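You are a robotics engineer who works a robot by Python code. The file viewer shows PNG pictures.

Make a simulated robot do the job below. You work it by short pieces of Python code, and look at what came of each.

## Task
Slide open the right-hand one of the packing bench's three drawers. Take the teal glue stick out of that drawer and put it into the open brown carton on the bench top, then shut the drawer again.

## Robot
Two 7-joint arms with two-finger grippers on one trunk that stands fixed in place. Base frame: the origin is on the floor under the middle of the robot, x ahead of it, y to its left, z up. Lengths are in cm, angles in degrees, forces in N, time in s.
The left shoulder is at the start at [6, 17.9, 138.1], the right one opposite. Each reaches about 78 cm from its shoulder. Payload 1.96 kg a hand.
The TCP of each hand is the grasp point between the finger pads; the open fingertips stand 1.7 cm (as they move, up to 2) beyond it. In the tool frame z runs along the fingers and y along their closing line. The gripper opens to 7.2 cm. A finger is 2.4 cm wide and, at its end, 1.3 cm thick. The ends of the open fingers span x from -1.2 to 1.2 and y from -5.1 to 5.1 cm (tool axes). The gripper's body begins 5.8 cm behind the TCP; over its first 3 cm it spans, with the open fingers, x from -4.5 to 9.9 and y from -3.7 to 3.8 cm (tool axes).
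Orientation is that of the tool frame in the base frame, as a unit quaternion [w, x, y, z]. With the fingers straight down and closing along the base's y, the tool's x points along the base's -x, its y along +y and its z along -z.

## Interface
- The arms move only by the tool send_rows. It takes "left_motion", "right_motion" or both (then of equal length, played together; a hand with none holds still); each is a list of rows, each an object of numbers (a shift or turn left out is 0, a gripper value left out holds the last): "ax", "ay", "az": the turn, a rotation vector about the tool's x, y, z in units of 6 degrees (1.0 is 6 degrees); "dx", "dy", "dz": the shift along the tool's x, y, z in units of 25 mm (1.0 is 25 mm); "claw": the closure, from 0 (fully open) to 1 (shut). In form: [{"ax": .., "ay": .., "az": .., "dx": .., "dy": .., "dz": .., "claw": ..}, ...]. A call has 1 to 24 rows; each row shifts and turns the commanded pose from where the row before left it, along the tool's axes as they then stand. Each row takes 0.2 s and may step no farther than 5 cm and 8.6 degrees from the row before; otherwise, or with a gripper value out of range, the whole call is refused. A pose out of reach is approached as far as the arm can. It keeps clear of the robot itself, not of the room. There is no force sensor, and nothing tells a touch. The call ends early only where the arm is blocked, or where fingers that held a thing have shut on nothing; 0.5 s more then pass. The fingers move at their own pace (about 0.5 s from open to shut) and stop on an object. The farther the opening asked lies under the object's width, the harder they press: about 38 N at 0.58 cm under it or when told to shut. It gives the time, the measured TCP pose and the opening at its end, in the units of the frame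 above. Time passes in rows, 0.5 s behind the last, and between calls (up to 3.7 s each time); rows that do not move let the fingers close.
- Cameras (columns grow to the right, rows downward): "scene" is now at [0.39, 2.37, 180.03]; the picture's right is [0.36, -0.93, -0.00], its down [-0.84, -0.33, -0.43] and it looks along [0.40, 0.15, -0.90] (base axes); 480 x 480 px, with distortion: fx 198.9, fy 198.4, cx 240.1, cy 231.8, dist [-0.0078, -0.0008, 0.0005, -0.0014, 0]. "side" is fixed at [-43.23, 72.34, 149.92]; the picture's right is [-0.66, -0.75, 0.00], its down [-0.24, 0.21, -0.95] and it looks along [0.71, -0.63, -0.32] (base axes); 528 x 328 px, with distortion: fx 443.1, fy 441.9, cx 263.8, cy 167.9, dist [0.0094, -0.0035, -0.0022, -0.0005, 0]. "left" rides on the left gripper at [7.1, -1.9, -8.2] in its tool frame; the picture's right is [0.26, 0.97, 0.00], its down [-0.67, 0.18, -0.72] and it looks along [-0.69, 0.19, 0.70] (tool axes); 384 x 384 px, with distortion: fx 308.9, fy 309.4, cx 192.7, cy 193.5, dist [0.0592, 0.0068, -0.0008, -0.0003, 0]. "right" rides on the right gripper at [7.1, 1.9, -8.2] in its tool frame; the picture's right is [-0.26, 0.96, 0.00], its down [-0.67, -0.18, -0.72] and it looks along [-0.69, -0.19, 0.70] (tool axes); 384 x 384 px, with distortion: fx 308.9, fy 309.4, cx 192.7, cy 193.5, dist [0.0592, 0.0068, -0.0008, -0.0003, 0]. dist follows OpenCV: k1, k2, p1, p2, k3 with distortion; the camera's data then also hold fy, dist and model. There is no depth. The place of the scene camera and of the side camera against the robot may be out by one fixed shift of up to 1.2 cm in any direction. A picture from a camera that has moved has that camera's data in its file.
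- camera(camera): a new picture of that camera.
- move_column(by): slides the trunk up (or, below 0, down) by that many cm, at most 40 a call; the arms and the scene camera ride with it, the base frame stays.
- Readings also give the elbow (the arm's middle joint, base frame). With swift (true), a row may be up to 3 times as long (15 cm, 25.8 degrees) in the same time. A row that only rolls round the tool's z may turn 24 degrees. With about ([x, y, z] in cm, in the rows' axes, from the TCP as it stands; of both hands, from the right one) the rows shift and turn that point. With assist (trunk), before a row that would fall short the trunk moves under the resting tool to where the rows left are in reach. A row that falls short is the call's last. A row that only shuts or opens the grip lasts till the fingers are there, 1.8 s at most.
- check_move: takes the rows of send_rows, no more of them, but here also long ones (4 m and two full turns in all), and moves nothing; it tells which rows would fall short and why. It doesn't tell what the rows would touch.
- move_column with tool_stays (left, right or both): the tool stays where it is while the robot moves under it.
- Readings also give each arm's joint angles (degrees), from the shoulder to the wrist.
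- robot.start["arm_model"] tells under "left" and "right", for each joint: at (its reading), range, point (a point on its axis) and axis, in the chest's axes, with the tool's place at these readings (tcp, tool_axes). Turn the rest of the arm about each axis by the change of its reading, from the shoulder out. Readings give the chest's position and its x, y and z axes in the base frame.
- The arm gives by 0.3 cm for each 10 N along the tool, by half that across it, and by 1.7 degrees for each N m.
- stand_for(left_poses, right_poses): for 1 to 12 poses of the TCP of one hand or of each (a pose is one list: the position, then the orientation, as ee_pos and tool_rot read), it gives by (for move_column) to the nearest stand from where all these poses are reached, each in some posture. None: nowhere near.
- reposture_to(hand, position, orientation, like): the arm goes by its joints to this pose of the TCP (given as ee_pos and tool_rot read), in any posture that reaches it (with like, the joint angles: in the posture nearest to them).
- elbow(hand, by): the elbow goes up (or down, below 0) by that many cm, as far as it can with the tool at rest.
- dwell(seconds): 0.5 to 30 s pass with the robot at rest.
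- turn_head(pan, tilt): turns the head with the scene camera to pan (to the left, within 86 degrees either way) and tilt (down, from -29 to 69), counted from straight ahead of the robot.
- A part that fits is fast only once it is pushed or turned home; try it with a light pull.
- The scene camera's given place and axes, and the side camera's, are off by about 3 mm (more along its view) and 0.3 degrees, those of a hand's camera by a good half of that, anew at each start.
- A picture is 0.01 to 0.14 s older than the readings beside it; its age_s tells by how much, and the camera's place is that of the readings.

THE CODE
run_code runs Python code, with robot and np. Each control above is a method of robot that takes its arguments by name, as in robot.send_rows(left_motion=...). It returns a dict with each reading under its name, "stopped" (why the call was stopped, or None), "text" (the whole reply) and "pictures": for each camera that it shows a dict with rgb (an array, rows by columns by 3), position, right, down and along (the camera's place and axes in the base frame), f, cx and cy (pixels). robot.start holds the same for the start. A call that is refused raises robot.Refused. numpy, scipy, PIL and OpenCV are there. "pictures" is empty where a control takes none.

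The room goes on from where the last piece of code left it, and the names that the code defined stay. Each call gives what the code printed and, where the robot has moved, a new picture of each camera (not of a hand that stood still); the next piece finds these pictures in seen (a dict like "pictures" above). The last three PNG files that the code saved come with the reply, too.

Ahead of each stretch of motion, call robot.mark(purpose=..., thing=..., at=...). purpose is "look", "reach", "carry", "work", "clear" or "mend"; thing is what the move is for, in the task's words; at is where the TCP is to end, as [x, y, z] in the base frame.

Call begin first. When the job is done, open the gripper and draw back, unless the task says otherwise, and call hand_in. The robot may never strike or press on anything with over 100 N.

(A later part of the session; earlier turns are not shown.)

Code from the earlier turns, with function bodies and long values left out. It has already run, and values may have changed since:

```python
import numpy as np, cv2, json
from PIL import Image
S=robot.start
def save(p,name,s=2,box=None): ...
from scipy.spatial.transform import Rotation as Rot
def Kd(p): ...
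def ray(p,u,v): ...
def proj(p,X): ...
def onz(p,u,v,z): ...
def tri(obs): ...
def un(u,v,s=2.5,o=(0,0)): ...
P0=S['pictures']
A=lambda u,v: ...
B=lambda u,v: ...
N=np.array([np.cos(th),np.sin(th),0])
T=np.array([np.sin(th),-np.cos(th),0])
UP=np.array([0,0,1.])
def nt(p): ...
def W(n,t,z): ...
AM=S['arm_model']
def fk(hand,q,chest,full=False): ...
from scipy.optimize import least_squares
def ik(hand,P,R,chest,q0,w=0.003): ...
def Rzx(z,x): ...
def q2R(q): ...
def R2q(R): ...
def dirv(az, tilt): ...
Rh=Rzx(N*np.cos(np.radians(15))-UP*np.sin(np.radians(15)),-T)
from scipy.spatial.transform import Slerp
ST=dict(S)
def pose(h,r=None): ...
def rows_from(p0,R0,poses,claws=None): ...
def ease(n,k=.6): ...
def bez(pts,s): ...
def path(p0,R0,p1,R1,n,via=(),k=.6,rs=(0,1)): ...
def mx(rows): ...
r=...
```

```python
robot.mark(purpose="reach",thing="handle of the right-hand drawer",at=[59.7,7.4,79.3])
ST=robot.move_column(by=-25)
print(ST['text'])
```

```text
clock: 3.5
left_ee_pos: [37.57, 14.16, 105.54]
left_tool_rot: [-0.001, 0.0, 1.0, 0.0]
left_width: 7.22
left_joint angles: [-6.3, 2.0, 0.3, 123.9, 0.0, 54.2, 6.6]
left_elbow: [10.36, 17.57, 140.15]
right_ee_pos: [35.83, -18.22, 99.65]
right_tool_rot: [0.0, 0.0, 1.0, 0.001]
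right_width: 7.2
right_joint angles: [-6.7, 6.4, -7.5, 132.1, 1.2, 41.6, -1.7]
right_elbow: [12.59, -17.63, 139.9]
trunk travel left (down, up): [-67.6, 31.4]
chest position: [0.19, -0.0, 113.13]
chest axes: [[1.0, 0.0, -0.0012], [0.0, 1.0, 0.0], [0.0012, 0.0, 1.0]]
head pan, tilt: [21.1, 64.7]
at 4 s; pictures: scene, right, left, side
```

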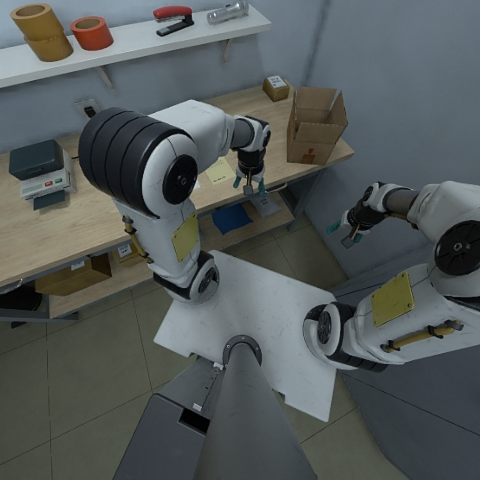

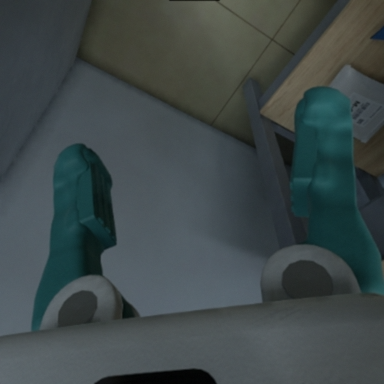

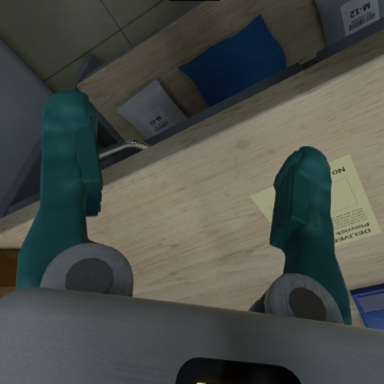

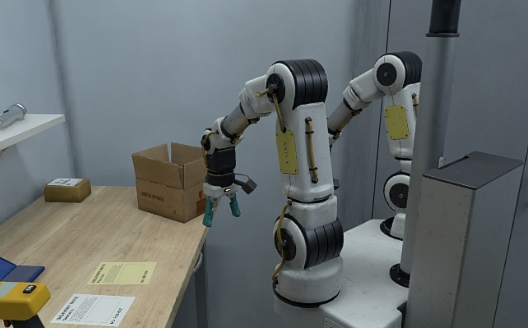

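```python
P1=dict(seen)
def go(**kw):
    global ST
    r=robot.send_rows(**kw);ST={**ST,**r};print(r['text']);return r
p,R=pose('right')
zt=Rh[:,2]
H=W(47.2,37.3,79.3)
pre=H-10*zt
ps=path(p,R,pre,Rh,14,via=[pre-10*zt+UP*1],k=.5)
rows=rows_from(p,R,ps,list(np.linspace(0,0.35,15)[1:]))
print(mx(rows),robot.check_move(right_motion=rows)['text'])
robot.mark(purpose="reach",thing="handle of the right-hand drawer",at=[float(v) for v in H])
r=go(right_motion=rows)
```

```text
(np.float64(2.945281442172703), np.float64(7.6028389516922275)) every row is in reach
clock: 5.6
left_ee_pos: [37.53, 14.12, 105.61]
left_tool_rot: [-0.001, 0.001, 1.0, -0.001]
left_width: 7.22
left_joint angles: [-6.6, 2.0, 0.4, 123.7, 0.0, 54.4, 7.0]
left_elbow: [10.39, 17.62, 140.22]
right_ee_pos: [44.9, -7.56, 87.78]
right_tool_rot: [0.12, 0.155, 0.936, 0.292]
right_width: 5.59
right_joint angles: [37.2, 50.4, 39.9, 122.1, 71.6, 5.2, -64.8]
right_elbow: [25.41, -29.8, 128.01]
right joints allow a turn about the tool's z of: [240.0, -250.0]
trunk travel left (down, up): [-67.6, 31.4]
chest position: [-0.01, 0.16, 113.07]
chest axes: [[1.0, -0.0003, 0.0005], [0.0003, 1.0, -0.0021], [-0.0005, 0.0021, 1.0]]
head pan, tilt: [21.1, 64.7]
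stopped in row 9 (right hand): the arm was blocked; the commanded pose is now the measured one
at 6 s; pictures: scene, right, side
```

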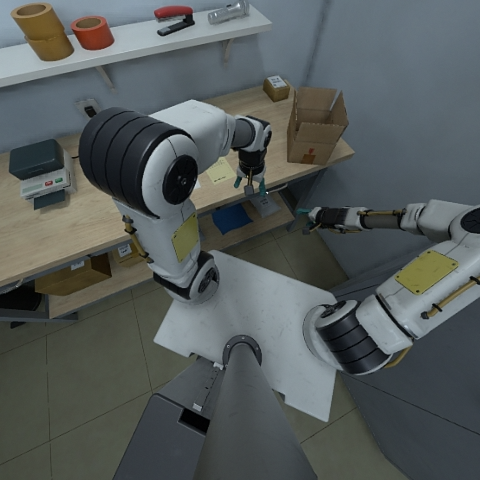

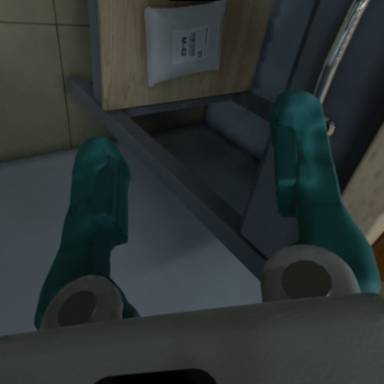

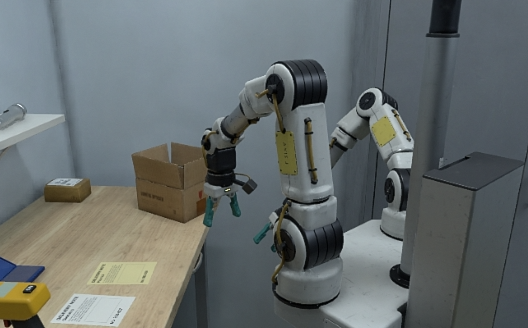

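```python
P2=dict(seen)
def enh(p,name,s,box=None,g=.6):
    a=np.asarray(p['rgb']).astype(float)
    if box: a=a[box[1]:box[3],box[0]:box[2]]
    lo,hi=np.percentile(a,[1,85]);a=np.clip((a-lo)/(hi-lo),0,1)**g*255
    im=Image.fromarray(a.astype(np.uint8));im.resize((int(im.width*s),int(im.height*s)),Image.BICUBIC).save(name)
enh(P0['scene'],'a.png',4,(280,160,480,480),1)
enh(P1['scene'],'b.png',4,(280,160,480,480),1)
enh(P2['scene'],'c.png',4,(280,160,480,480),1)
q=np.array(ST['right_joint angles']);ch=np.array(ST['chest position'])
P_,R_,pts=fk('right',q,ch,True)
print(P_,[nt(x) for x in pts])
```

```text
[44.67 -7.44 87.78] [array([ -8.47,  16.59, 103.12]), array([ -8.47,  16.59, 113.12]), array([ -7.66,  22.76, 118.28]), array([ -3.35,  38.58, 128.31]), array([  3.64,  40.89, 120.68]), array([ 15.13,  39.5 , 102.81]), array([19.22, 38.56, 97.21])]
at 6 s; pictures: a.png, b.png, c.png
```

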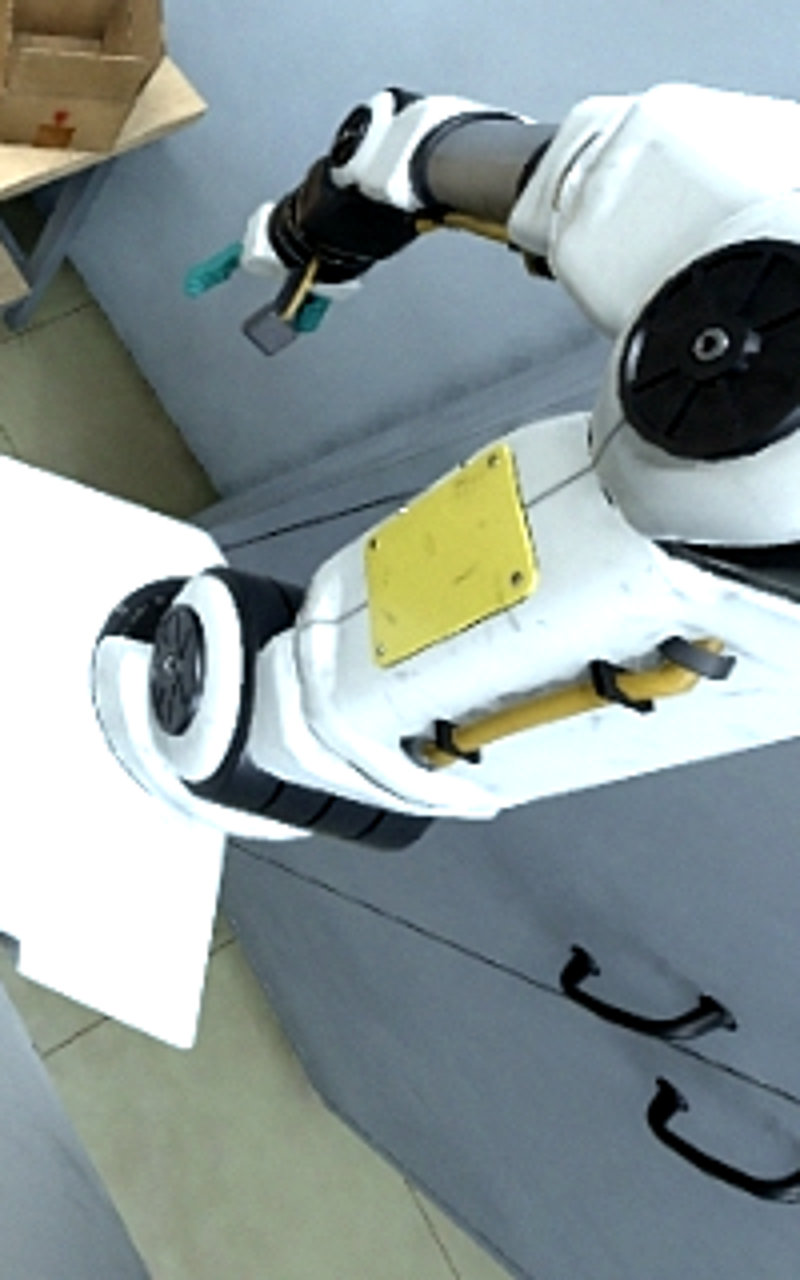

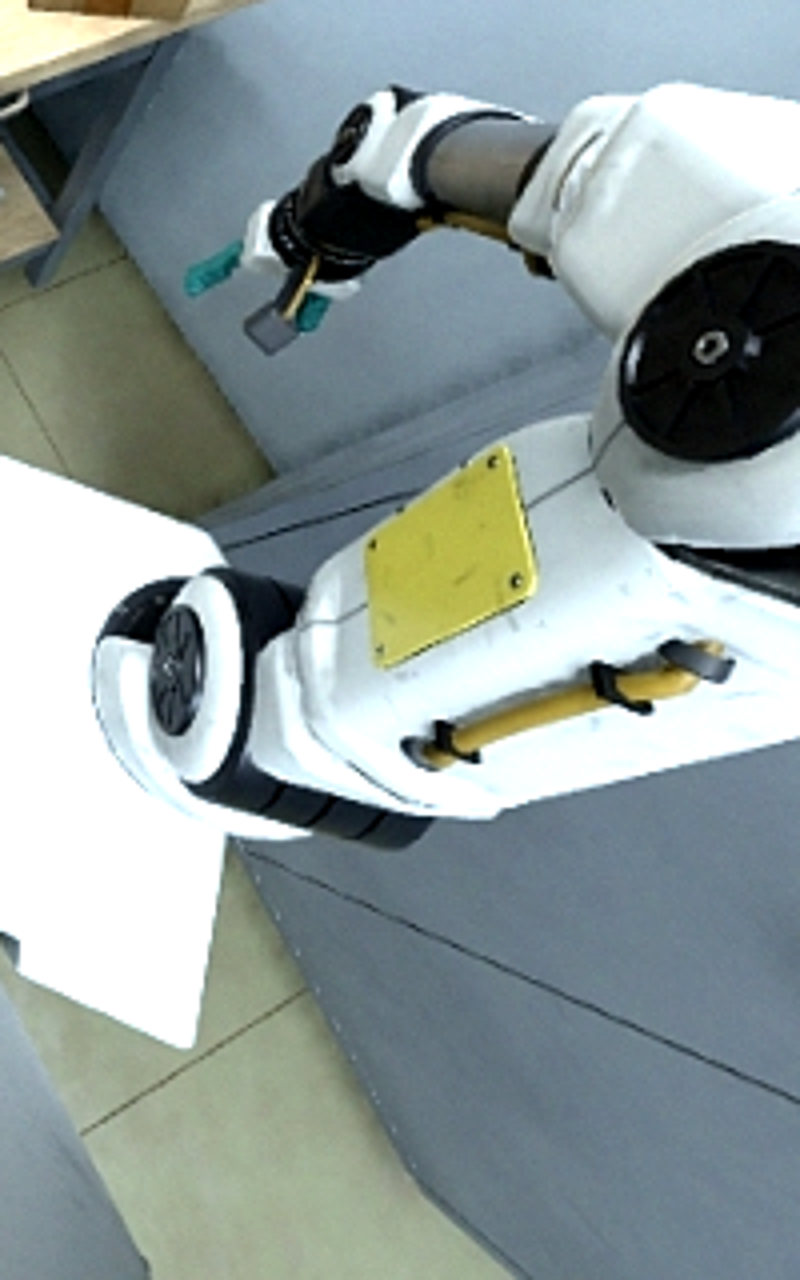

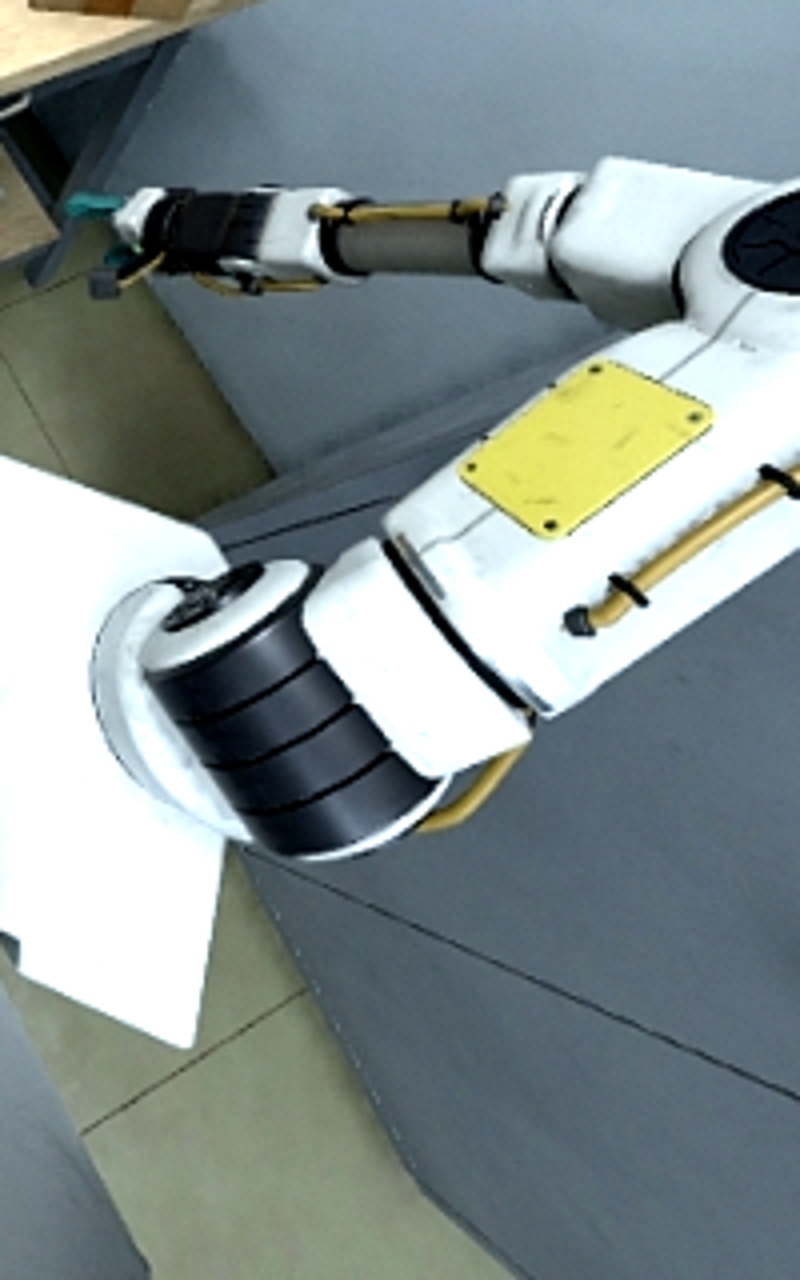

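```python
s1=P1['scene']
C=lambda u,v:(s1,*un(u,v,4,(280,160)))
for uv in [(240,850),(305,988),(418,1182),(274,478),(200,522)]: print(nt(onz(*C(*uv),0)))
for uv in [(78,57),(91,0)]: print('r',nt(onz(P1['right'],*uv,0)))
def ont(p,u,v,t):
    o,r=ray(p,u,v);return o+r*(t-o@T)/(r@T)
def onn(p,u,v,n):
    o,r=ray(p,u,v);return o+r*(n-o@N)/(r@N)
print('door gap',nt(ont(*C(400,495),44)),'corner',nt(ont(*C(400,460),44)),nt(ont(*C(300,497),44)))
for uv in [(366,290),(350,290),(338,290),(330,290)]: print('side',nt(ont(P0['side'],*uv,44)))
def swivel(hand,P,R,ch,q,E):
    m=AM[hand];lo,hi=np.array(m['range']).T
    def f(x):
        p,r,pts=fk(hand,x,ch,True)
        return np.r_[p-P,np.degrees(Rot.from_matrix(r@R.T).as_rotvec())*.3,.03*(pts[3]-E),1e-4*(x-q)]
    s=least_squares(f,np.clip(q,lo+.1,hi-.1),bounds=(lo,hi));e=f(s.x);return s.x,np.linalg.norm(e[:6])
def circle(hand,P,R,ch,q,angs):
    _,_,pts=fk(hand,q,ch,True);sh,el,wr=pts[1],pts[3],pts[5];ax=(wr-sh)/np.linalg.norm(wr-sh)
    for a in angs:
        E=sh+Rot.from_rotvec(ax*np.radians(a)).apply(el-sh)
        q,e=swivel(hand,P,R,ch,q,E);pp=fk(hand,q,ch,True)[2]
        print(a,q.round(0),'elbow',nt(pp[3]),pp[3].round(1),round(e,2))
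circle('right',P_,R_,ch,np.array(ST['right_joint angles']),range(0,-81,-10))
print('pre')
for Pp in (pre,H,W(35,37.3,79.3),W(27,37.3,79.3),W(20,37.3,79.3)):
    qq,_,_=ik('right',Pp,Rh,ch,np.array([0,80,0,100,-60,-60,80.]));print(nt(Pp))
    circle('right',Pp,Rh,ch,qq,range(20,-41,-15))
```

```text
[-50.09  46.17   0.  ]
[-68.96  44.73   0.  ]
[-93.71  45.82   0.  ]
[-3.04 88.41  0.  ]
[-4.02 70.38  0.  ]
r [-3.46 89.51  0.  ]
r [-4.17 70.98  0.  ]
door gap [-5.38 44.   91.1 ] corner [-2.97 44.   93.68] [-3.01 44.   78.64]
side [-5.55 44.   66.82]
side [-0.41 44.   66.63]
side [ 3.46 44.   66.5 ]
side [ 6.05 44.   66.41]
0 [ 37.  50.  40. 122.  72.   5. -65.] elbow [ -3.35  38.58 128.31] [ 25.1 -29.5 128.3] 0.0
-10 [ 27.  45.  29. 122.  87.  13. -74.] elbow [ -0.39  36.31 130.04] [ 25.5 -25.8 130. ] 0.0
-20 [ 15.  42.  16. 122.  93.  21. -74.] elbow [  2.6   33.72 131.13] [ 25.8 -21.9 131.1] 0.0
-30 [  1.  40.   2. 122.  97.  30. -73.] elbow [  5.54  30.88 131.55] [ 25.8 -17.8 131.6] 0.0
-40 [-14.  41. -13. 122. 101.  38. -71.] elbow [  8.34  27.88 131.29] [ 25.7 -13.7 131.3] 0.0
-50 [-26.  44. -26. 122. 105.  46. -68.] elbow [ 10.91  24.81 130.36] [ 25.3  -9.7 130.4] 0.0
-60 [-37.  49. -37. 122. 108.  53. -65.] elbow [ 13.17  21.77 128.77] [ 24.7  -5.9 128.8] 0.0
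-70 [-39.  50. -40. 122. 109.  55. -64.] elbow [ 13.61  21.13 128.36] [ 24.6  -5.2 128.4] 0.01
-80 [-39.  50. -40. 122. 109.  55. -64.] elbow [ 13.62  21.11 128.36] [ 24.6  -5.2 128.4] 0.02
pre
[37.54 37.3  81.89]
20 [ 19.  81.  27.  98. -53. -51.  76.] elbow [  4.84  40.28 114.53] [ 32.  -24.9 114.5] 0.0
5 [  7.  76.  16.  98. -47. -59.  84.] elbow [  8.68  37.46 116.38] [ 32.7 -20.2 116.4] 0.0
-10 [ -5.  74.   4.  98. -40. -67.  93.] elbow [ 12.17  33.83 117.22] [ 32.6 -15.1 117.2] 0.0
-25 [-17.  75.  -9.  98. -33. -73. 102.] elbow [ 15.09  29.64 117.  ] [ 31.7 -10.1 117. ] 0.0
-40 [-29.  78. -21.  98. -25. -78. 111.] elbow [ 17.22  25.17 115.74] [ 30.   -5.5 115.7] 0.0
[47.2 37.3 79.3]
20 [  6.  93.  31.  70. -54. -40.  84.] elbow [  9.65  36.46 108.98] [ 32.7 -18.8 109. ] 0.0
5 [ -2.  89.  19.  70. -47. -47.  91.] elbow [ 12.06  34.25 110.52] [ 32.8 -15.5 110.5] 0.0
-10 [-11.  87.   7.  70. -39. -52.  99.] elbow [ 14.23  31.48 111.35] [ 32.4 -12.  111.3] 0.0
-25 [-20.  86.  -5.  70. -31. -57. 107.] elbow [ 16.01  28.34 111.4 ] [ 31.4  -8.6 111.4] 0.0
-40 [-29.  88. -18.  70. -23. -60. 116.] elbow [ 17.28  25.03 110.68] [ 29.9  -5.3 110.7] 0.0
[35.  37.3 79.3]
20 [ 21.  84.  25.  98. -56. -54.  75.] elbow [  3.98  40.78 112.71] [ 31.8 -25.9 112.7] 0.0
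5 [  9.  80.  14.  98. -50. -63.  83.] elbow [  8.03  38.19 114.39] [ 32.8 -21.2 114.4] 0.0
-10 [ -3.  79.   3.  98. -42. -70.  90.] elbow [ 11.7   34.74 115.13] [ 32.9 -16.1 115.1] 0.0
-25 [-15.  79.  -9.  98. -34. -77.  99.] elbow [ 14.75  30.66 114.88] [ 32.2 -11.1 114.9] 0.0
-40 [-27.  82. -20.  98. -25. -82. 108.] elbow [ 16.96  26.24 113.66] [ 30.6  -6.4 113.7] 0.0
[27.  37.3 79.3]
20 [ 28.  81.  18. 109. -63. -62.  73.] elbow [  0.17  42.38 114.02] [ 30.2 -29.7 114. ] 0.0
5 [ 16.  78.   9. 109. -56. -72.  79.] elbow [  5.12  40.06 115.32] [ 32.1 -24.5 115.3] 0.0
-10 [  3.  77.  -2. 109. -48. -81.  86.] elbow [  9.65  36.73 115.65] [ 32.9 -19.  115.6] 0.0
-25 [-11.  79. -12. 109. -39. -88.  95.] elbow [ 13.43  32.62 114.97] [ 32.6 -13.4 115. ] 0.0
-40 [-23.  83. -22. 109. -28. -95. 104.] elbow [ 16.22  28.02 113.34] [ 31.3  -8.2 113.3] 0.0
[20.  37.3 79.3]
20 [ 35.  80.  11. 116. -71. -68.  72.] elbow [ -3.17  43.23 114.69] [ 28.5 -32.7 114.7] 0.0
5 [ 21.  78.   2. 116. -63. -79.  76.] elbow [  2.41  41.43 115.39] [ 31.1 -27.4 115.4] 0.0
-10 [  8.  79.  -7. 116. -54. -89.  83.] elbow [  7.53  38.51 115.12] [ 32.7 -21.7 115.1] 0.0
-25 [ -6.  81. -16. 116. -45. -98.  90.] elbow [ 11.85  34.67 113.91] [ 33.  -16.  113.9] 0.0
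-40 [ -18.   86.  -25.  116.  -33. -106.  100.] elbow [ 15.07  30.17 111.85] [ 32.  -10.5 111.8] 0.0
at 6 s; pictures: none, as the robot has not moved
```

```python
def jac(hand,q,ch):
    p,r=fk(hand,q,ch);J=np.zeros((6,7))
    for i in range(7):
        d=np.zeros(7);d[i]=1e-3;p2,r2=fk(hand,q+d,ch)
        J[:3,i]=(p2-p)/1e-3;J[3:,i]=np.degrees(Rot.from_matrix(r2@r.T).as_rotvec())/1e-3
    return p,r,J
def sim(hand,q,ch,poses,sub=8,wt=np.ones(7)):
    q=np.array(q,float);out=[];p0,R0=fk(hand,q,ch)
    for p1,R1 in poses:
        for pp,RR in path(p0,R0,p1,R1,sub,k=0):
            for _ in range(2):
                p,r,J=jac(hand,q,ch);e=np.r_[pp-p,np.degrees(Rot.from_matrix(RR@r.T).as_rotvec())]
                Jw=J*wt;q=q+wt*(Jw.T@np.linalg.solve(Jw@Jw.T+1e-5*np.eye(6),e))
        p0,R0=p1,R1;out.append(q.copy())
    return out
def cabd(E):
    n,t,_=nt(E);return float(np.hypot(max(n+3,0),max(45.5-t,0)))
for q in sim('right',[-6.7,6.4,-7.5,132.1,1.2,41.6,-1.7],ch,ps[:10]):
    p_,_,pp=fk('right',q,ch,True);print(q.round(0),p_,nt(pp[3]),round(cabd(pp[3]),1))
print('joint interpolation')
qa=np.array(ST['right_joint angles']);qb=np.array([-11,74.5,-2.5,98,-36.5,-70,97.5])
for s in np.linspace(0,1,11):
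    q=qa+(qb-qa)*s;p_,_,pp=fk('right',q,ch,True);print(round(s,1),nt(p_),nt(pp[3]),round(cabd(pp[3]),1))
print('pull')
for q in sim('right',qb,ch,path(pre,Rh,H,Rh,2,k=0)+path(H,Rh,W(19,37.3,79.3),Rh,7,k=0)):
    p_,_,pp=fk('right',q,ch,True);print(q.round(0),nt(p_),nt(pp[3]),round(cabd(pp[3]),1),round(cabd(pp[4]),1),round(cabd(pp[5]),1))
```

```text
[ -6.  10.  -7. 131.   7.  38.  -5.] [ 36.71 -17.21  98.45] [ -2.68  21.93 139.16] 23.6
[ -4.  13.  -5. 130.  15.  35.  -9.] [ 37.84 -15.93  96.94] [ -1.54  23.12 138.61] 22.4
[ -0.  18.  -1. 129.  24.  30. -15.] [ 39.15 -14.43  95.23] [ -0.44  24.73 137.81] 20.9
[  5.  23.   5. 128.  36.  26. -24.] [ 40.61 -12.8   93.41] [  0.37  26.89 136.7 ] 18.9
[ 13.  29.  13. 126.  49.  21. -35.] [ 42.14 -11.08  91.57] [  0.52  29.81 135.14] 16.1
[ 24.  37.  25. 124.  61.  15. -48.] [43.7  -9.35 89.79] [ -0.47  33.67 132.73] 12.1
[ 38.  51.  40. 121.  71.   6. -64.] [45.25 -7.65 88.12] [ -3.68  38.73 128.2 ] 6.8
[ 52.  73.  55. 118.  65.  -8. -72.] [46.74 -6.03 86.63] [ -9.11  43.08 119.29] 2.4
[ 57.  89.  60. 115.  53. -13. -71.] [48.14 -4.53 85.33] [-11.33  43.63 111.97] 1.9
[ 60. 102.  63. 111.  45. -14. -70.] [49.43 -3.16 84.24] [-12.22  42.64 106.19] 2.9
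joint interpolation
0.0 [26.13 36.98 87.78] [ -3.35  38.58 128.31] 6.9
0.1 [24.95 38.6  84.55] [ -1.57  38.81 127.23] 6.8
0.2 [24.2  40.7  82.04] [  0.27  38.84 126.12] 7.4
0.3 [24.11 42.98 80.31] [  2.12  38.65 125.  ] 8.6
0.4 [24.81 45.1  79.36] [  3.98  38.26 123.87] 10.1
0.5 [26.33 46.66 79.1 ] [  5.8   37.67 122.73] 11.8
0.6 [28.53 47.28 79.35] [  7.57  36.87 121.59] 13.6
0.7 [31.13 46.71 79.92] [  9.26  35.88 120.45] 15.6
0.8 [33.76 44.79 80.6 ] [ 10.86  34.71 119.3 ] 17.6
0.9 [35.96 41.6  81.18] [ 12.34  33.37 118.17] 19.6
1.0 [37.28 37.37 81.55] [ 13.69  31.88 117.04] 21.5
pull
[-14.  79.  -1.  86. -35. -63. 100.] [42.37 37.3  80.59] [ 14.63  30.87 114.77] 22.9 25.3 28.4
[-16.  86.   0.  70. -35. -55. 103.] [47.2 37.3 79.3] [ 15.25  29.82 111.48] 24.1 27.4 33.1
[-14.  83.  -1.  81. -35. -62. 100.] [43.17 37.3  79.3 ] [ 14.78  30.73 113.22] 23.1 25.7 29.2
[-12.  80.  -2.  90. -36. -68.  98.] [39.14 37.3  79.3 ] [ 14.2   31.58 114.39] 22.1 23.9 25.3
[-10.  79.  -4.  98. -37. -74.  95.] [35.11 37.3  79.3 ] [ 13.55  32.44 115.1 ] 21.1 22.0 21.6
[ -8.  78.  -6. 104. -39. -80.  93.] [31.09 37.3  79.3 ] [ 12.86  33.33 115.41] 20.0 20.1 17.9
[ -6.  78.  -8. 109. -42. -86.  91.] [27.06 37.3  79.3 ] [ 12.1   34.25 115.35] 18.8 18.0 14.5
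[ -3.  79. -11. 113. -45. -91.  89.] [23.03 37.3  79.3 ] [ 11.28  35.21 114.93] 17.6 15.9 11.4
[ -1.  81. -15. 116. -49. -97.  87.] [19.  37.3 79.3] [ 10.36  36.2  114.17] 16.3 13.8 9.1
at 6 s; pictures: none, as the robot has not moved
```

```python
robot.mark(purpose="mend",thing="right elbow, off the cabinet beside the bench",at=[float(v) for v in ST['right_ee_pos']])
r=robot.elbow(hand='right',by=2.5);ST={**ST,**r};print(r['text'])
ch=np.array(ST['chest position']);qa=np.array(ST['right_joint angles'])
for s in np.linspace(0,1,11):
    q=qa+(qb-qa)*s;p_,_,pp=fk('right',q,ch,True);print(round(s,1),nt(p_),nt(pp[3]),nt(pp[5]),[round(cabd(pp[i]),1) for i in (3,4,5)])
```

```text
clock: 6.5
left_ee_pos: [37.54, 14.14, 105.61]
left_tool_rot: [-0.001, 0.0, 1.0, 0.0]
left_width: 7.22
left_joint angles: [-6.5, 1.8, 0.4, 124.1, 0.0, 54.1, 6.8]
left_elbow: [10.23, 16.96, 139.85]
right_ee_pos: [45.13, -7.33, 87.66]
right_tool_rot: [0.122, 0.155, 0.936, 0.292]
right_width: 5.59
right_joint angles: [24.4, 44.4, 26.9, 121.9, 89.2, 14.6, -75.5]
right_elbow: [26.02, -25.19, 130.16]
trunk travel left (down, up): [-67.6, 31.4]
chest position: [0.13, -0.03, 113.16]
chest axes: [[1.0, 0.0, -0.0012], [0.0, 1.0, -0.0004], [0.0012, 0.0004, 1.0]]
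head pan, tilt: [21.1, 64.7]
0.0 [26.34 37.19 87.9 ] [  0.26  36.04 130.36] [ 15.3   39.65 102.92] [10.0, 11.4, 19.2]
0.1 [24.5  38.41 84.6 ] [  1.66  36.37 129.18] [ 15.97  39.66 101.31] [10.3, 12.3, 19.8]
0.2 [23.14 40.5  82.05] [  3.09  36.53 127.95] [16.57 39.59 99.64] [10.8, 13.3, 20.4]
0.3 [22.62 43.06 80.34] [  4.55  36.53 126.68] [17.11 39.45 97.94] [11.7, 14.4, 21.0]
0.4 [23.16 45.61 79.44] [  6.    36.36 125.38] [17.57 39.25 96.23] [12.8, 15.6, 21.5]
0.5 [24.79 47.61 79.26] [  7.43  36.03 124.05] [17.97 39.01 94.52] [14.1, 16.8, 22.0]
0.6 [27.32 48.56 79.59] [  8.82  35.53 122.7 ] [18.3  38.73 92.83] [15.5, 18.0, 22.4]
0.7 [30.39 48.08 80.2 ] [ 10.15  34.89 121.33] [18.56 38.43 91.18] [16.9, 19.2, 22.7]
0.8 [33.45 45.99 80.85] [ 11.41  34.09 119.94] [18.78 38.12 89.57] [18.4, 20.4, 23.0]
0.9 [35.92 42.39 81.37] [ 12.59  33.16 118.54] [18.95 37.81 88.04] [19.9, 21.6, 23.3]
1.0 [37.25 37.61 81.64] [ 13.65  32.11 117.13] [19.11 37.5  86.58] [21.4, 22.8, 23.5]
at 7 s; pictures: scene, side
```

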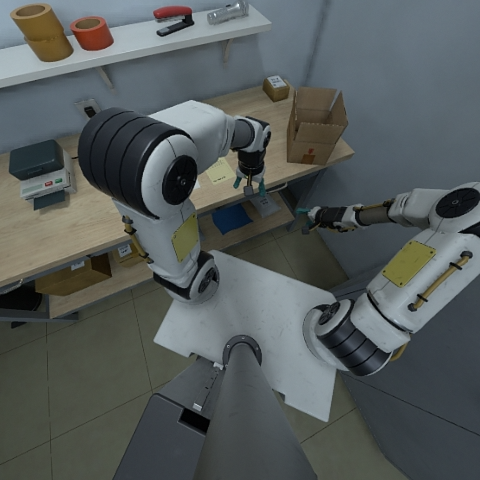

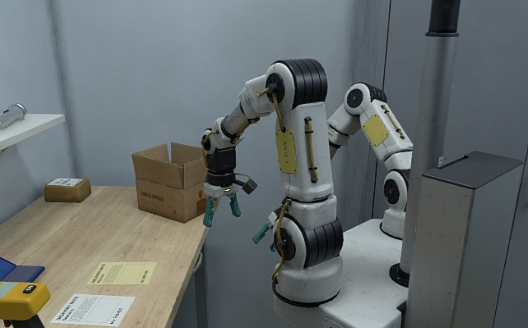

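```python
qb2,e1,e2=ik('right',pre,Rh,ch,qb);print(qb2,e1,e2)
robot.mark(purpose="reach",thing="handle of the right-hand drawer",at=[float(v) for v in H])
try:
    r=robot.reposture_to(hand='right',position=[float(v) for v in pre],orientation=R2q(Rh),like=[float(v) for v in qb2]);ST={**ST,**r};print(r['text'])
except robot.Refused as e: print('refused',e)
```

```text
[-11.49  74.2   -2.46  98.07 -36.36 -70.02  96.77] 1.6443704346846582e-05 0.00012100274820121763
clock: 10.1
left_ee_pos: [37.74, 14.21, 105.45]
left_tool_rot: [-0.001, 0.0, 1.0, 0.0]
left_width: 7.22
left_joint angles: [-6.5, 1.9, 0.4, 124.0, 0.0, 54.1, 6.8]
left_elbow: [10.23, 16.96, 139.85]
right_ee_pos: [52.95, 0.52, 81.93]
right_tool_rot: [0.231, 0.301, 0.733, 0.564]
right_width: 5.59
right_joint angles: [-11.8, 73.7, -2.9, 98.7, -36.2, -70.6, 96.8]
right_elbow: [32.2, -12.53, 117.48]
trunk travel left (down, up): [-67.6, 31.4]
chest position: [0.19, -0.0, 112.99]
chest axes: [[1.0, 0.0, -0.0018], [0.0, 1.0, -0.0002], [0.0018, 0.0002, 1.0]]
head pan, tilt: [21.1, 64.7]
at 10 s; pictures: scene, right, side
```

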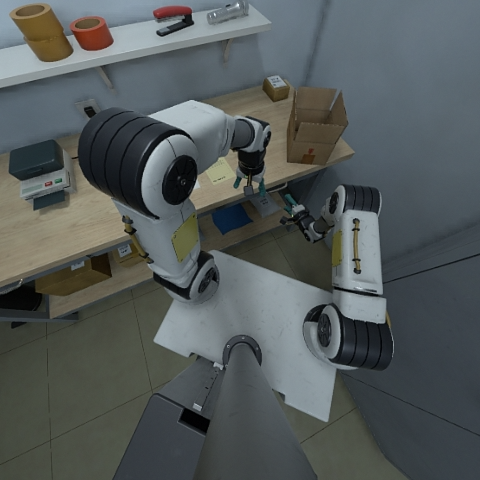

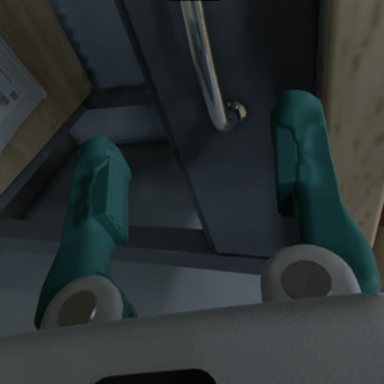

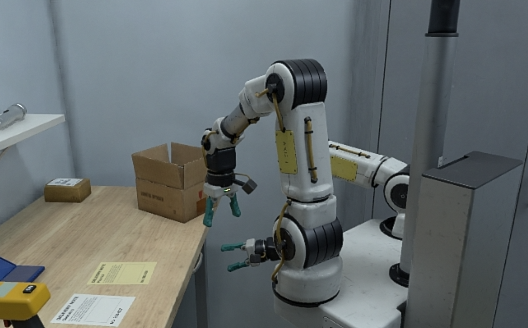

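```python
P3=dict(seen)
def br(p,name,s,box=None,g=.6,marks=None):
    a=(np.asarray(p['rgb']).astype(float)/255)**g*255
    im=Image.fromarray(a.astype(np.uint8))
    if box: im=im.crop(box)
    im=np.array(im.resize((int(im.width*s),int(im.height*s)),Image.BICUBIC))
    if marks is not None:
        o=box[:2] if box else (0,0)
        for u,v in proj(p,marks):
            cv2.circle(im,(int(round((u-o[0]+.5)*s-.5)),int(round((v-o[1]+.5)*s-.5))),3,(255,0,0),-1)
    Image.fromarray(im).save(name)
mk=[W(47.2,t,79.3) for t in (31,33,35,37,39,41,43)]
br(P3['right'],'a.png',3,None,.6,mk)
br(P2['right'],'b.png',4,(200,0,384,280),.6,mk)
br(P1['left'],'c.png',4,(60,30,340,220),.6,mk)
```

```text
at 10 s; pictures: a.png, b.png, c.png
```

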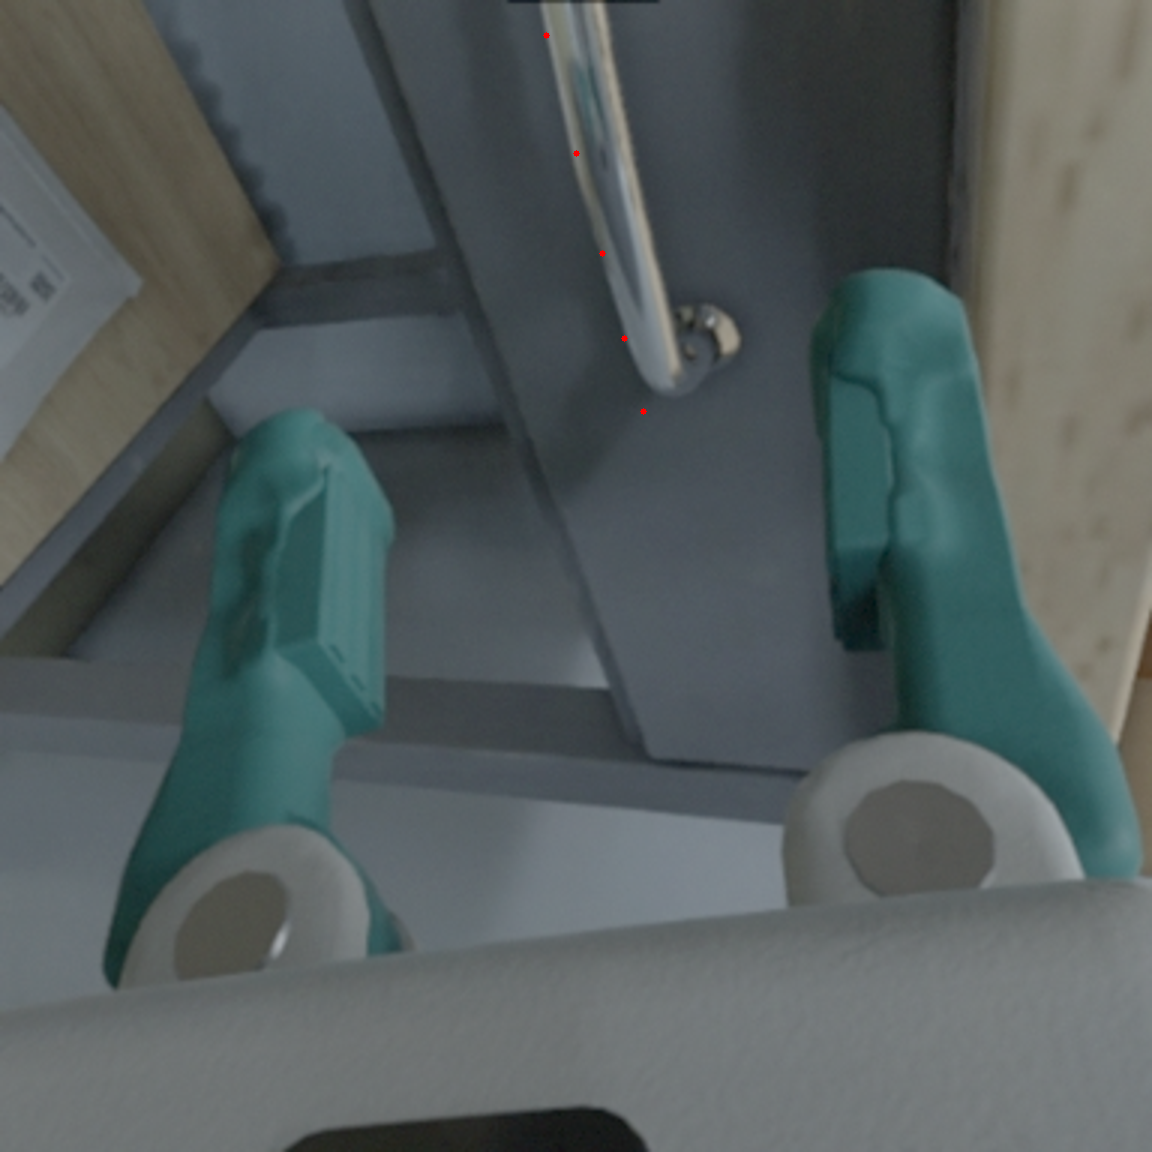

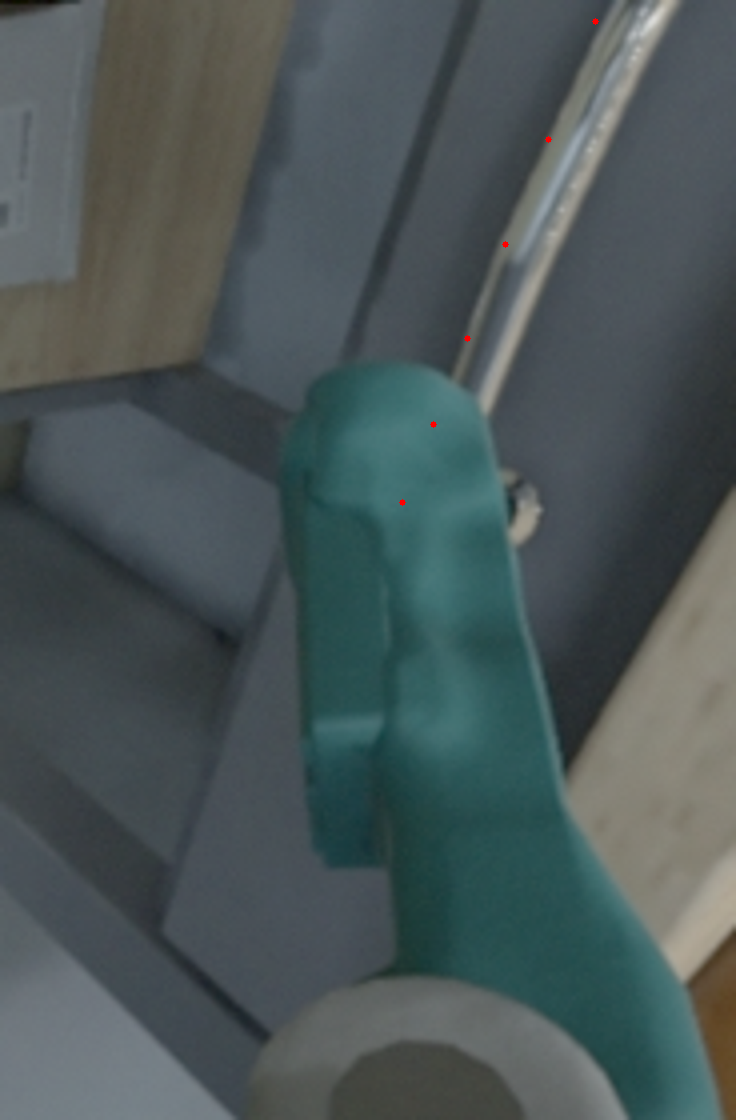

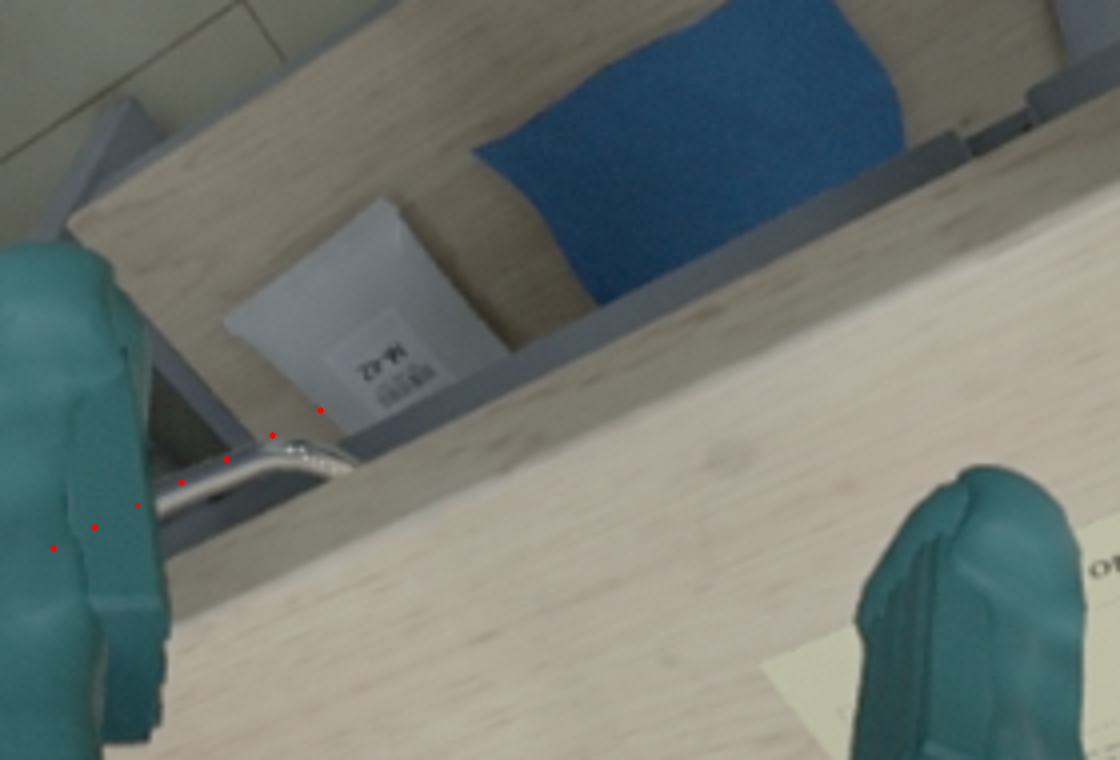

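```python
a3=lambda u,v:(P3['right'],*un(u,v,3))
b2=lambda u,v:(P2['right'],*un(u,v,4,(200,0)))
c1=lambda u,v:(P1['left'],*un(u,v,4,(60,30)))
X,e=tri([a3(648,754),b2(163,928)]);print('front low right',nt(X),e)
X,e=tri([a3(706,338),b2(507,508)]);print('right foot',nt(X),e)
def line_nz(obs):
    A=[];b=[]
    for p,u,v in obs:
        o,r=ray(p,u,v);o2=np.array([o@N,o[2]]);r2=np.array([r@N,r[2]]);m=np.array([-r2[1],r2[0]])/np.linalg.norm(r2);A.append(m);b.append(m@o2)
    A=np.array(A);b=np.array(b);x=np.linalg.lstsq(A,b,rcond=None)[0]
    return x,A@x-b,[nt(onn(p,u,v,x[0]))[1] if abs(ray(p,u,v)[1]@N)>.3 else nt(onz(p,u,v,x[1]))[1] for p,u,v in obs]
print(line_nz([a3(601,148),b2(526,255),c1(187,494),(P0['left'],*un(360,425,10,(90,30))),(P0['right'],*un(490,470,12,(324,40)))]))
print(line_nz([a3(601,148),b2(526,255),c1(187,494)]))
print('bottom edge',line_nz([a3(457,247),b2(400,235),c1(600,305)]))
for uv in [(287,455)]: print('left bend',nt(onz(*c1(*uv),79.6)))
print('right bend',nt(onn(*a3(662,368),48)))
print('left corner',nt(onz(*c1(953,131),73.5)),nt(onz(*c1(1027,92),73.5)))
print('top of the front',nt(onn(*a3(953,100),51)))
```

```text
front low right [51.35 64.86 73.85] [0.08, 0.08]
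right foot [50.78 43.46 80.14] [0.04, 0.04]
(array([47.19, 79.87]), array([ 0.06,  0.01, -0.2 ,  0.2 , -0.05]), [np.float64(36.97), np.float64(37.06), np.float64(36.45), np.float64(37.91), np.float64(39.39)])
(array([47.5 , 79.69]), array([ 0., -0.,  0.]), [np.float64(37.1), np.float64(37.13), np.float64(36.88)])
bottom edge (array([51.3 , 73.94]), array([ 0.09, -0.1 ,  0.01]), [np.float64(40.46), np.float64(38.54), np.float64(22.51)])
left bend [47.95 32.92 79.6 ]
right bend [48.   42.4  79.71]
left corner [51.86 10.01 73.5 ] [51.86  7.72 73.5 ]
top of the front [51.   38.79 85.83]
at 10 s; pictures: none, as the robot has not moved
```

```python
def preview(hand,poses,every=1):
    ch=np.array(ST['chest position'])
    qs=sim(hand,ST[hand+'_joint angles'],ch,poses,sub=4)
    for i,q in enumerate(qs):
        if i%every==0 or i==len(qs)-1:
            p_,_,pp=fk(hand,q,ch,True);print(i,q.round(0),'tcp',nt(p_),'elb',nt(pp[3]),'wr',nt(pp[5]),[round(cabd(pp[j]),1) for j in (3,4,5)])
    return qs
p,R=pose('right')
H=W(47.8,37.5,79.75)
ps=path(p,R,H,Rh,7,k=.8)
rows=rows_from(p,R,ps,[.4,.45,.5,.55,.6,.6,.6])+[{}]+[dict(claw=1.0)]
preview('right',ps,3)
robot.mark(purpose="reach",thing="handle of the right-hand drawer",at=[float(v) for v in H])
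r=go(right_motion=rows)
print(nt(ST['right_ee_pos']))
```

```text
0 [-12.  74.  -3.  97. -36. -69.  97.] tcp [38.36 37.29 81.77] elb [ 14.03  31.66 116.97] wr [20.19 37.32 86.59] [21.9, 23.5, 24.6]
3 [-15.  80.  -1.  83. -35. -61. 101.] tcp [43.72 37.41 80.62] elb [ 14.94  30.7  114.35] wr [25.55 37.42 85.47] [23.3, 26.0, 29.7]
6 [-17.  86.   0.  70. -35. -54. 104.] tcp [47.8  37.5  79.75] elb [ 15.41  29.85 111.66] wr [29.64 37.5  84.61] [24.2, 27.7, 33.6]
clock: 12.7
left_ee_pos: [37.77, 14.24, 105.44]
left_tool_rot: [-0.001, 0.0, 1.0, 0.0]
left_width: 7.22
left_joint angles: [-6.5, 1.8, 0.4, 124.1, 0.0, 54.2, 6.8]
left_elbow: [10.23, 16.96, 139.85]
right_ee_pos: [60.24, 7.7, 79.74]
right_tool_rot: [0.232, 0.303, 0.733, 0.563]
right_width: 0.0
right_joint angles: [-16.1, 85.4, 1.1, 70.5, -34.8, -54.1, 103.0]
right_elbow: [32.06, -10.3, 111.78]
right joints allow a turn about the tool's z of: [110.0, -200.0]
trunk travel left (down, up): [-67.6, 31.4]
chest position: [0.25, 0.07, 113.02]
chest axes: [[1.0, 0.0, -0.0023], [0.0, 1.0, -0.0005], [0.0023, 0.0005, 1.0]]
head pan, tilt: [21.1, 64.7]
[47.85 37.4  79.74]
at 13 s; pictures: scene, right, side
```

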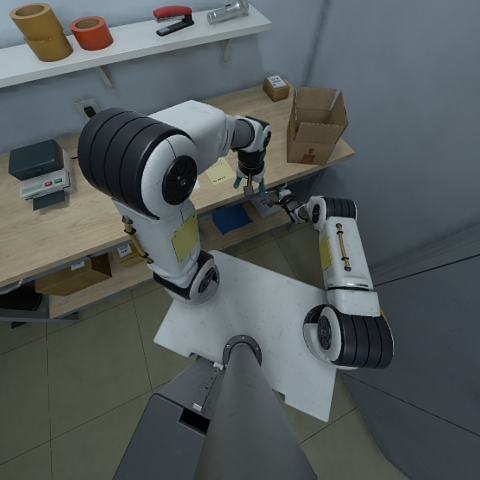

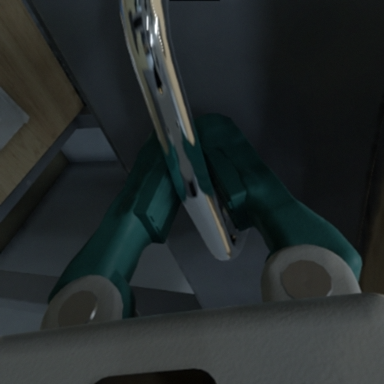

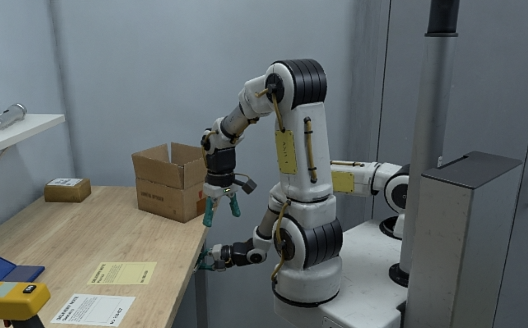

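```python
P4=dict(seen)
p,R=pose('right')
br(P4['right'],'a.png',4,(70,0,320,300),.55,[p,p+R[:,2]*2,p-R[:,2]*1,p-R[:,2]*2]+[W(47.4,t,79.85) for t in (34,35,36,37,38,39,40)])
br(P4['side'],'b.png',10,(170,225,270,295),.6)
```

```text
at 13 s; pictures: a.png, b.png
```

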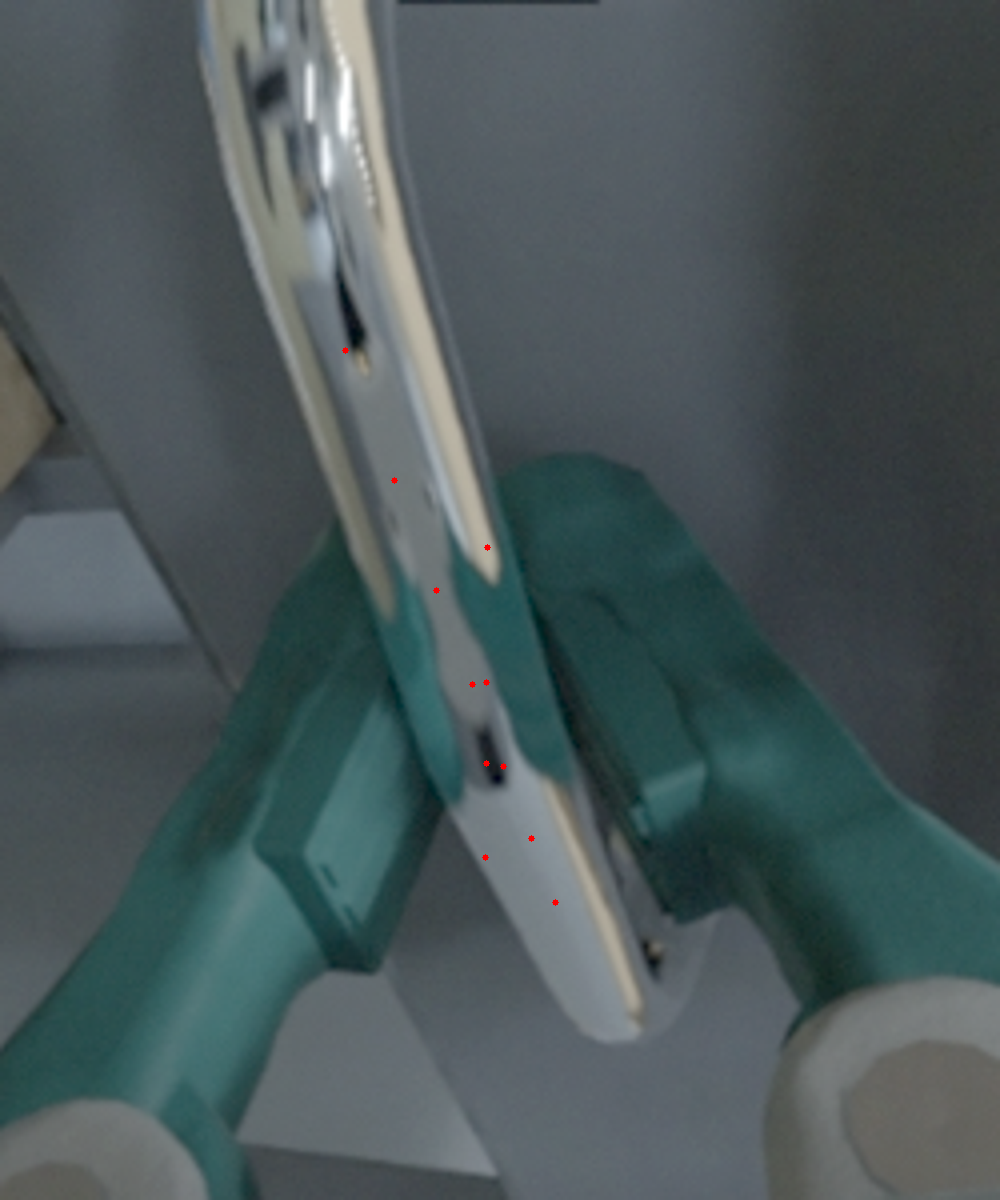

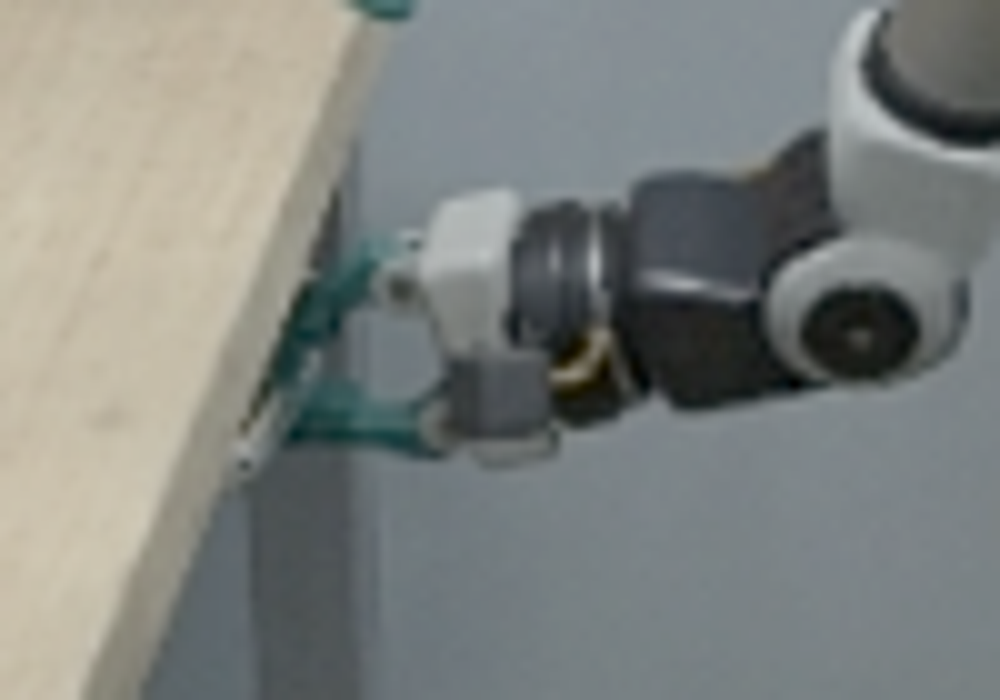

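```python
D=np.array([np.cos(np.radians(45.1)),np.sin(np.radians(45.1)),0])
p,R=pose('right');Hgrip=p.copy()
tgt=p-22*D
ps=path(p,R,tgt,R,18,k=.9)
rows=rows_from(p,R,ps)
preview('right',ps,4)
c=robot.check_move(right_motion=rows)['text'];print(c)
if 'every row' in c:
    robot.mark(purpose="work",thing="right-hand drawer, slide it open",at=[float(v) for v in tgt])
    r=go(right_motion=rows)
    print(nt(ST['right_ee_pos']))
    P5l=robot.camera(camera='left')['pictures']['left']
    br(P5l,'a.png',3,None,.7)
```

```text
0 [-16.  85.   1.  71. -35. -54. 103.] tcp [47.55 37.4  79.74] elb [ 15.39  30.08 111.86] wr [29.38 37.35 84.59] [24.0, 27.5, 33.4]
4 [-14.  82.   0.  82. -35. -61. 100.] tcp [43.5  37.39 79.74] elb [ 14.89  30.98 113.62] wr [25.34 37.34 84.59] [23.0, 25.8, 29.5]
8 [-11.  78.  -2.  96. -37. -71.  96.] tcp [36.85 37.36 79.74] elb [ 13.87  32.38 115.33] wr [18.68 37.31 84.59] [21.4, 22.7, 23.2]
12 [ -7.  77.  -6. 107. -40. -81.  92.] tcp [30.19 37.34 79.74] elb [ 12.7   33.84 115.9 ] wr [12.03 37.29 84.59] [19.6, 19.5, 17.1]
16 [ -5.  77.  -8. 112. -43. -87.  90.] tcp [26.14 37.33 79.74] elb [ 11.93  34.77 115.74] wr [ 7.98 37.28 84.59] [18.4, 17.5, 13.7]
17 [ -5.  77.  -9. 112. -43. -87.  90.] tcp [25.85 37.33 79.74] elb [ 11.87  34.84 115.72] wr [ 7.68 37.27 84.59] [18.3, 17.3, 13.5]
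every row is in reach
clock: 16.6
left_ee_pos: [37.74, 14.25, 105.43]
left_tool_rot: [-0.002, 0.0, 1.0, 0.0]
left_width: 7.22
left_joint angles: [-6.5, 1.9, 0.4, 124.0, 0.0, 54.2, 6.8]
left_elbow: [10.23, 16.96, 139.85]
right_ee_pos: [44.86, -7.94, 79.67]
right_tool_rot: [0.231, 0.304, 0.733, 0.563]
right_width: 0.0
right_joint angles: [-5.4, 77.4, -9.3, 111.9, -42.6, -88.1, 90.7]
right_elbow: [33.03, -15.83, 115.61]
right joints allow a turn about the tool's z of: [100.0, -200.0]
trunk travel left (down, up): [-67.6, 31.4]
chest position: [0.17, 0.09, 112.99]
chest axes: [[1.0, 0.0, -0.0018], [0.0, 1.0, -0.0006], [0.0018, 0.0006, 1.0]]
head pan, tilt: [21.1, 64.7]
[25.91 37.47 79.67]
at 17 s; pictures: scene, right, side, a.png
```

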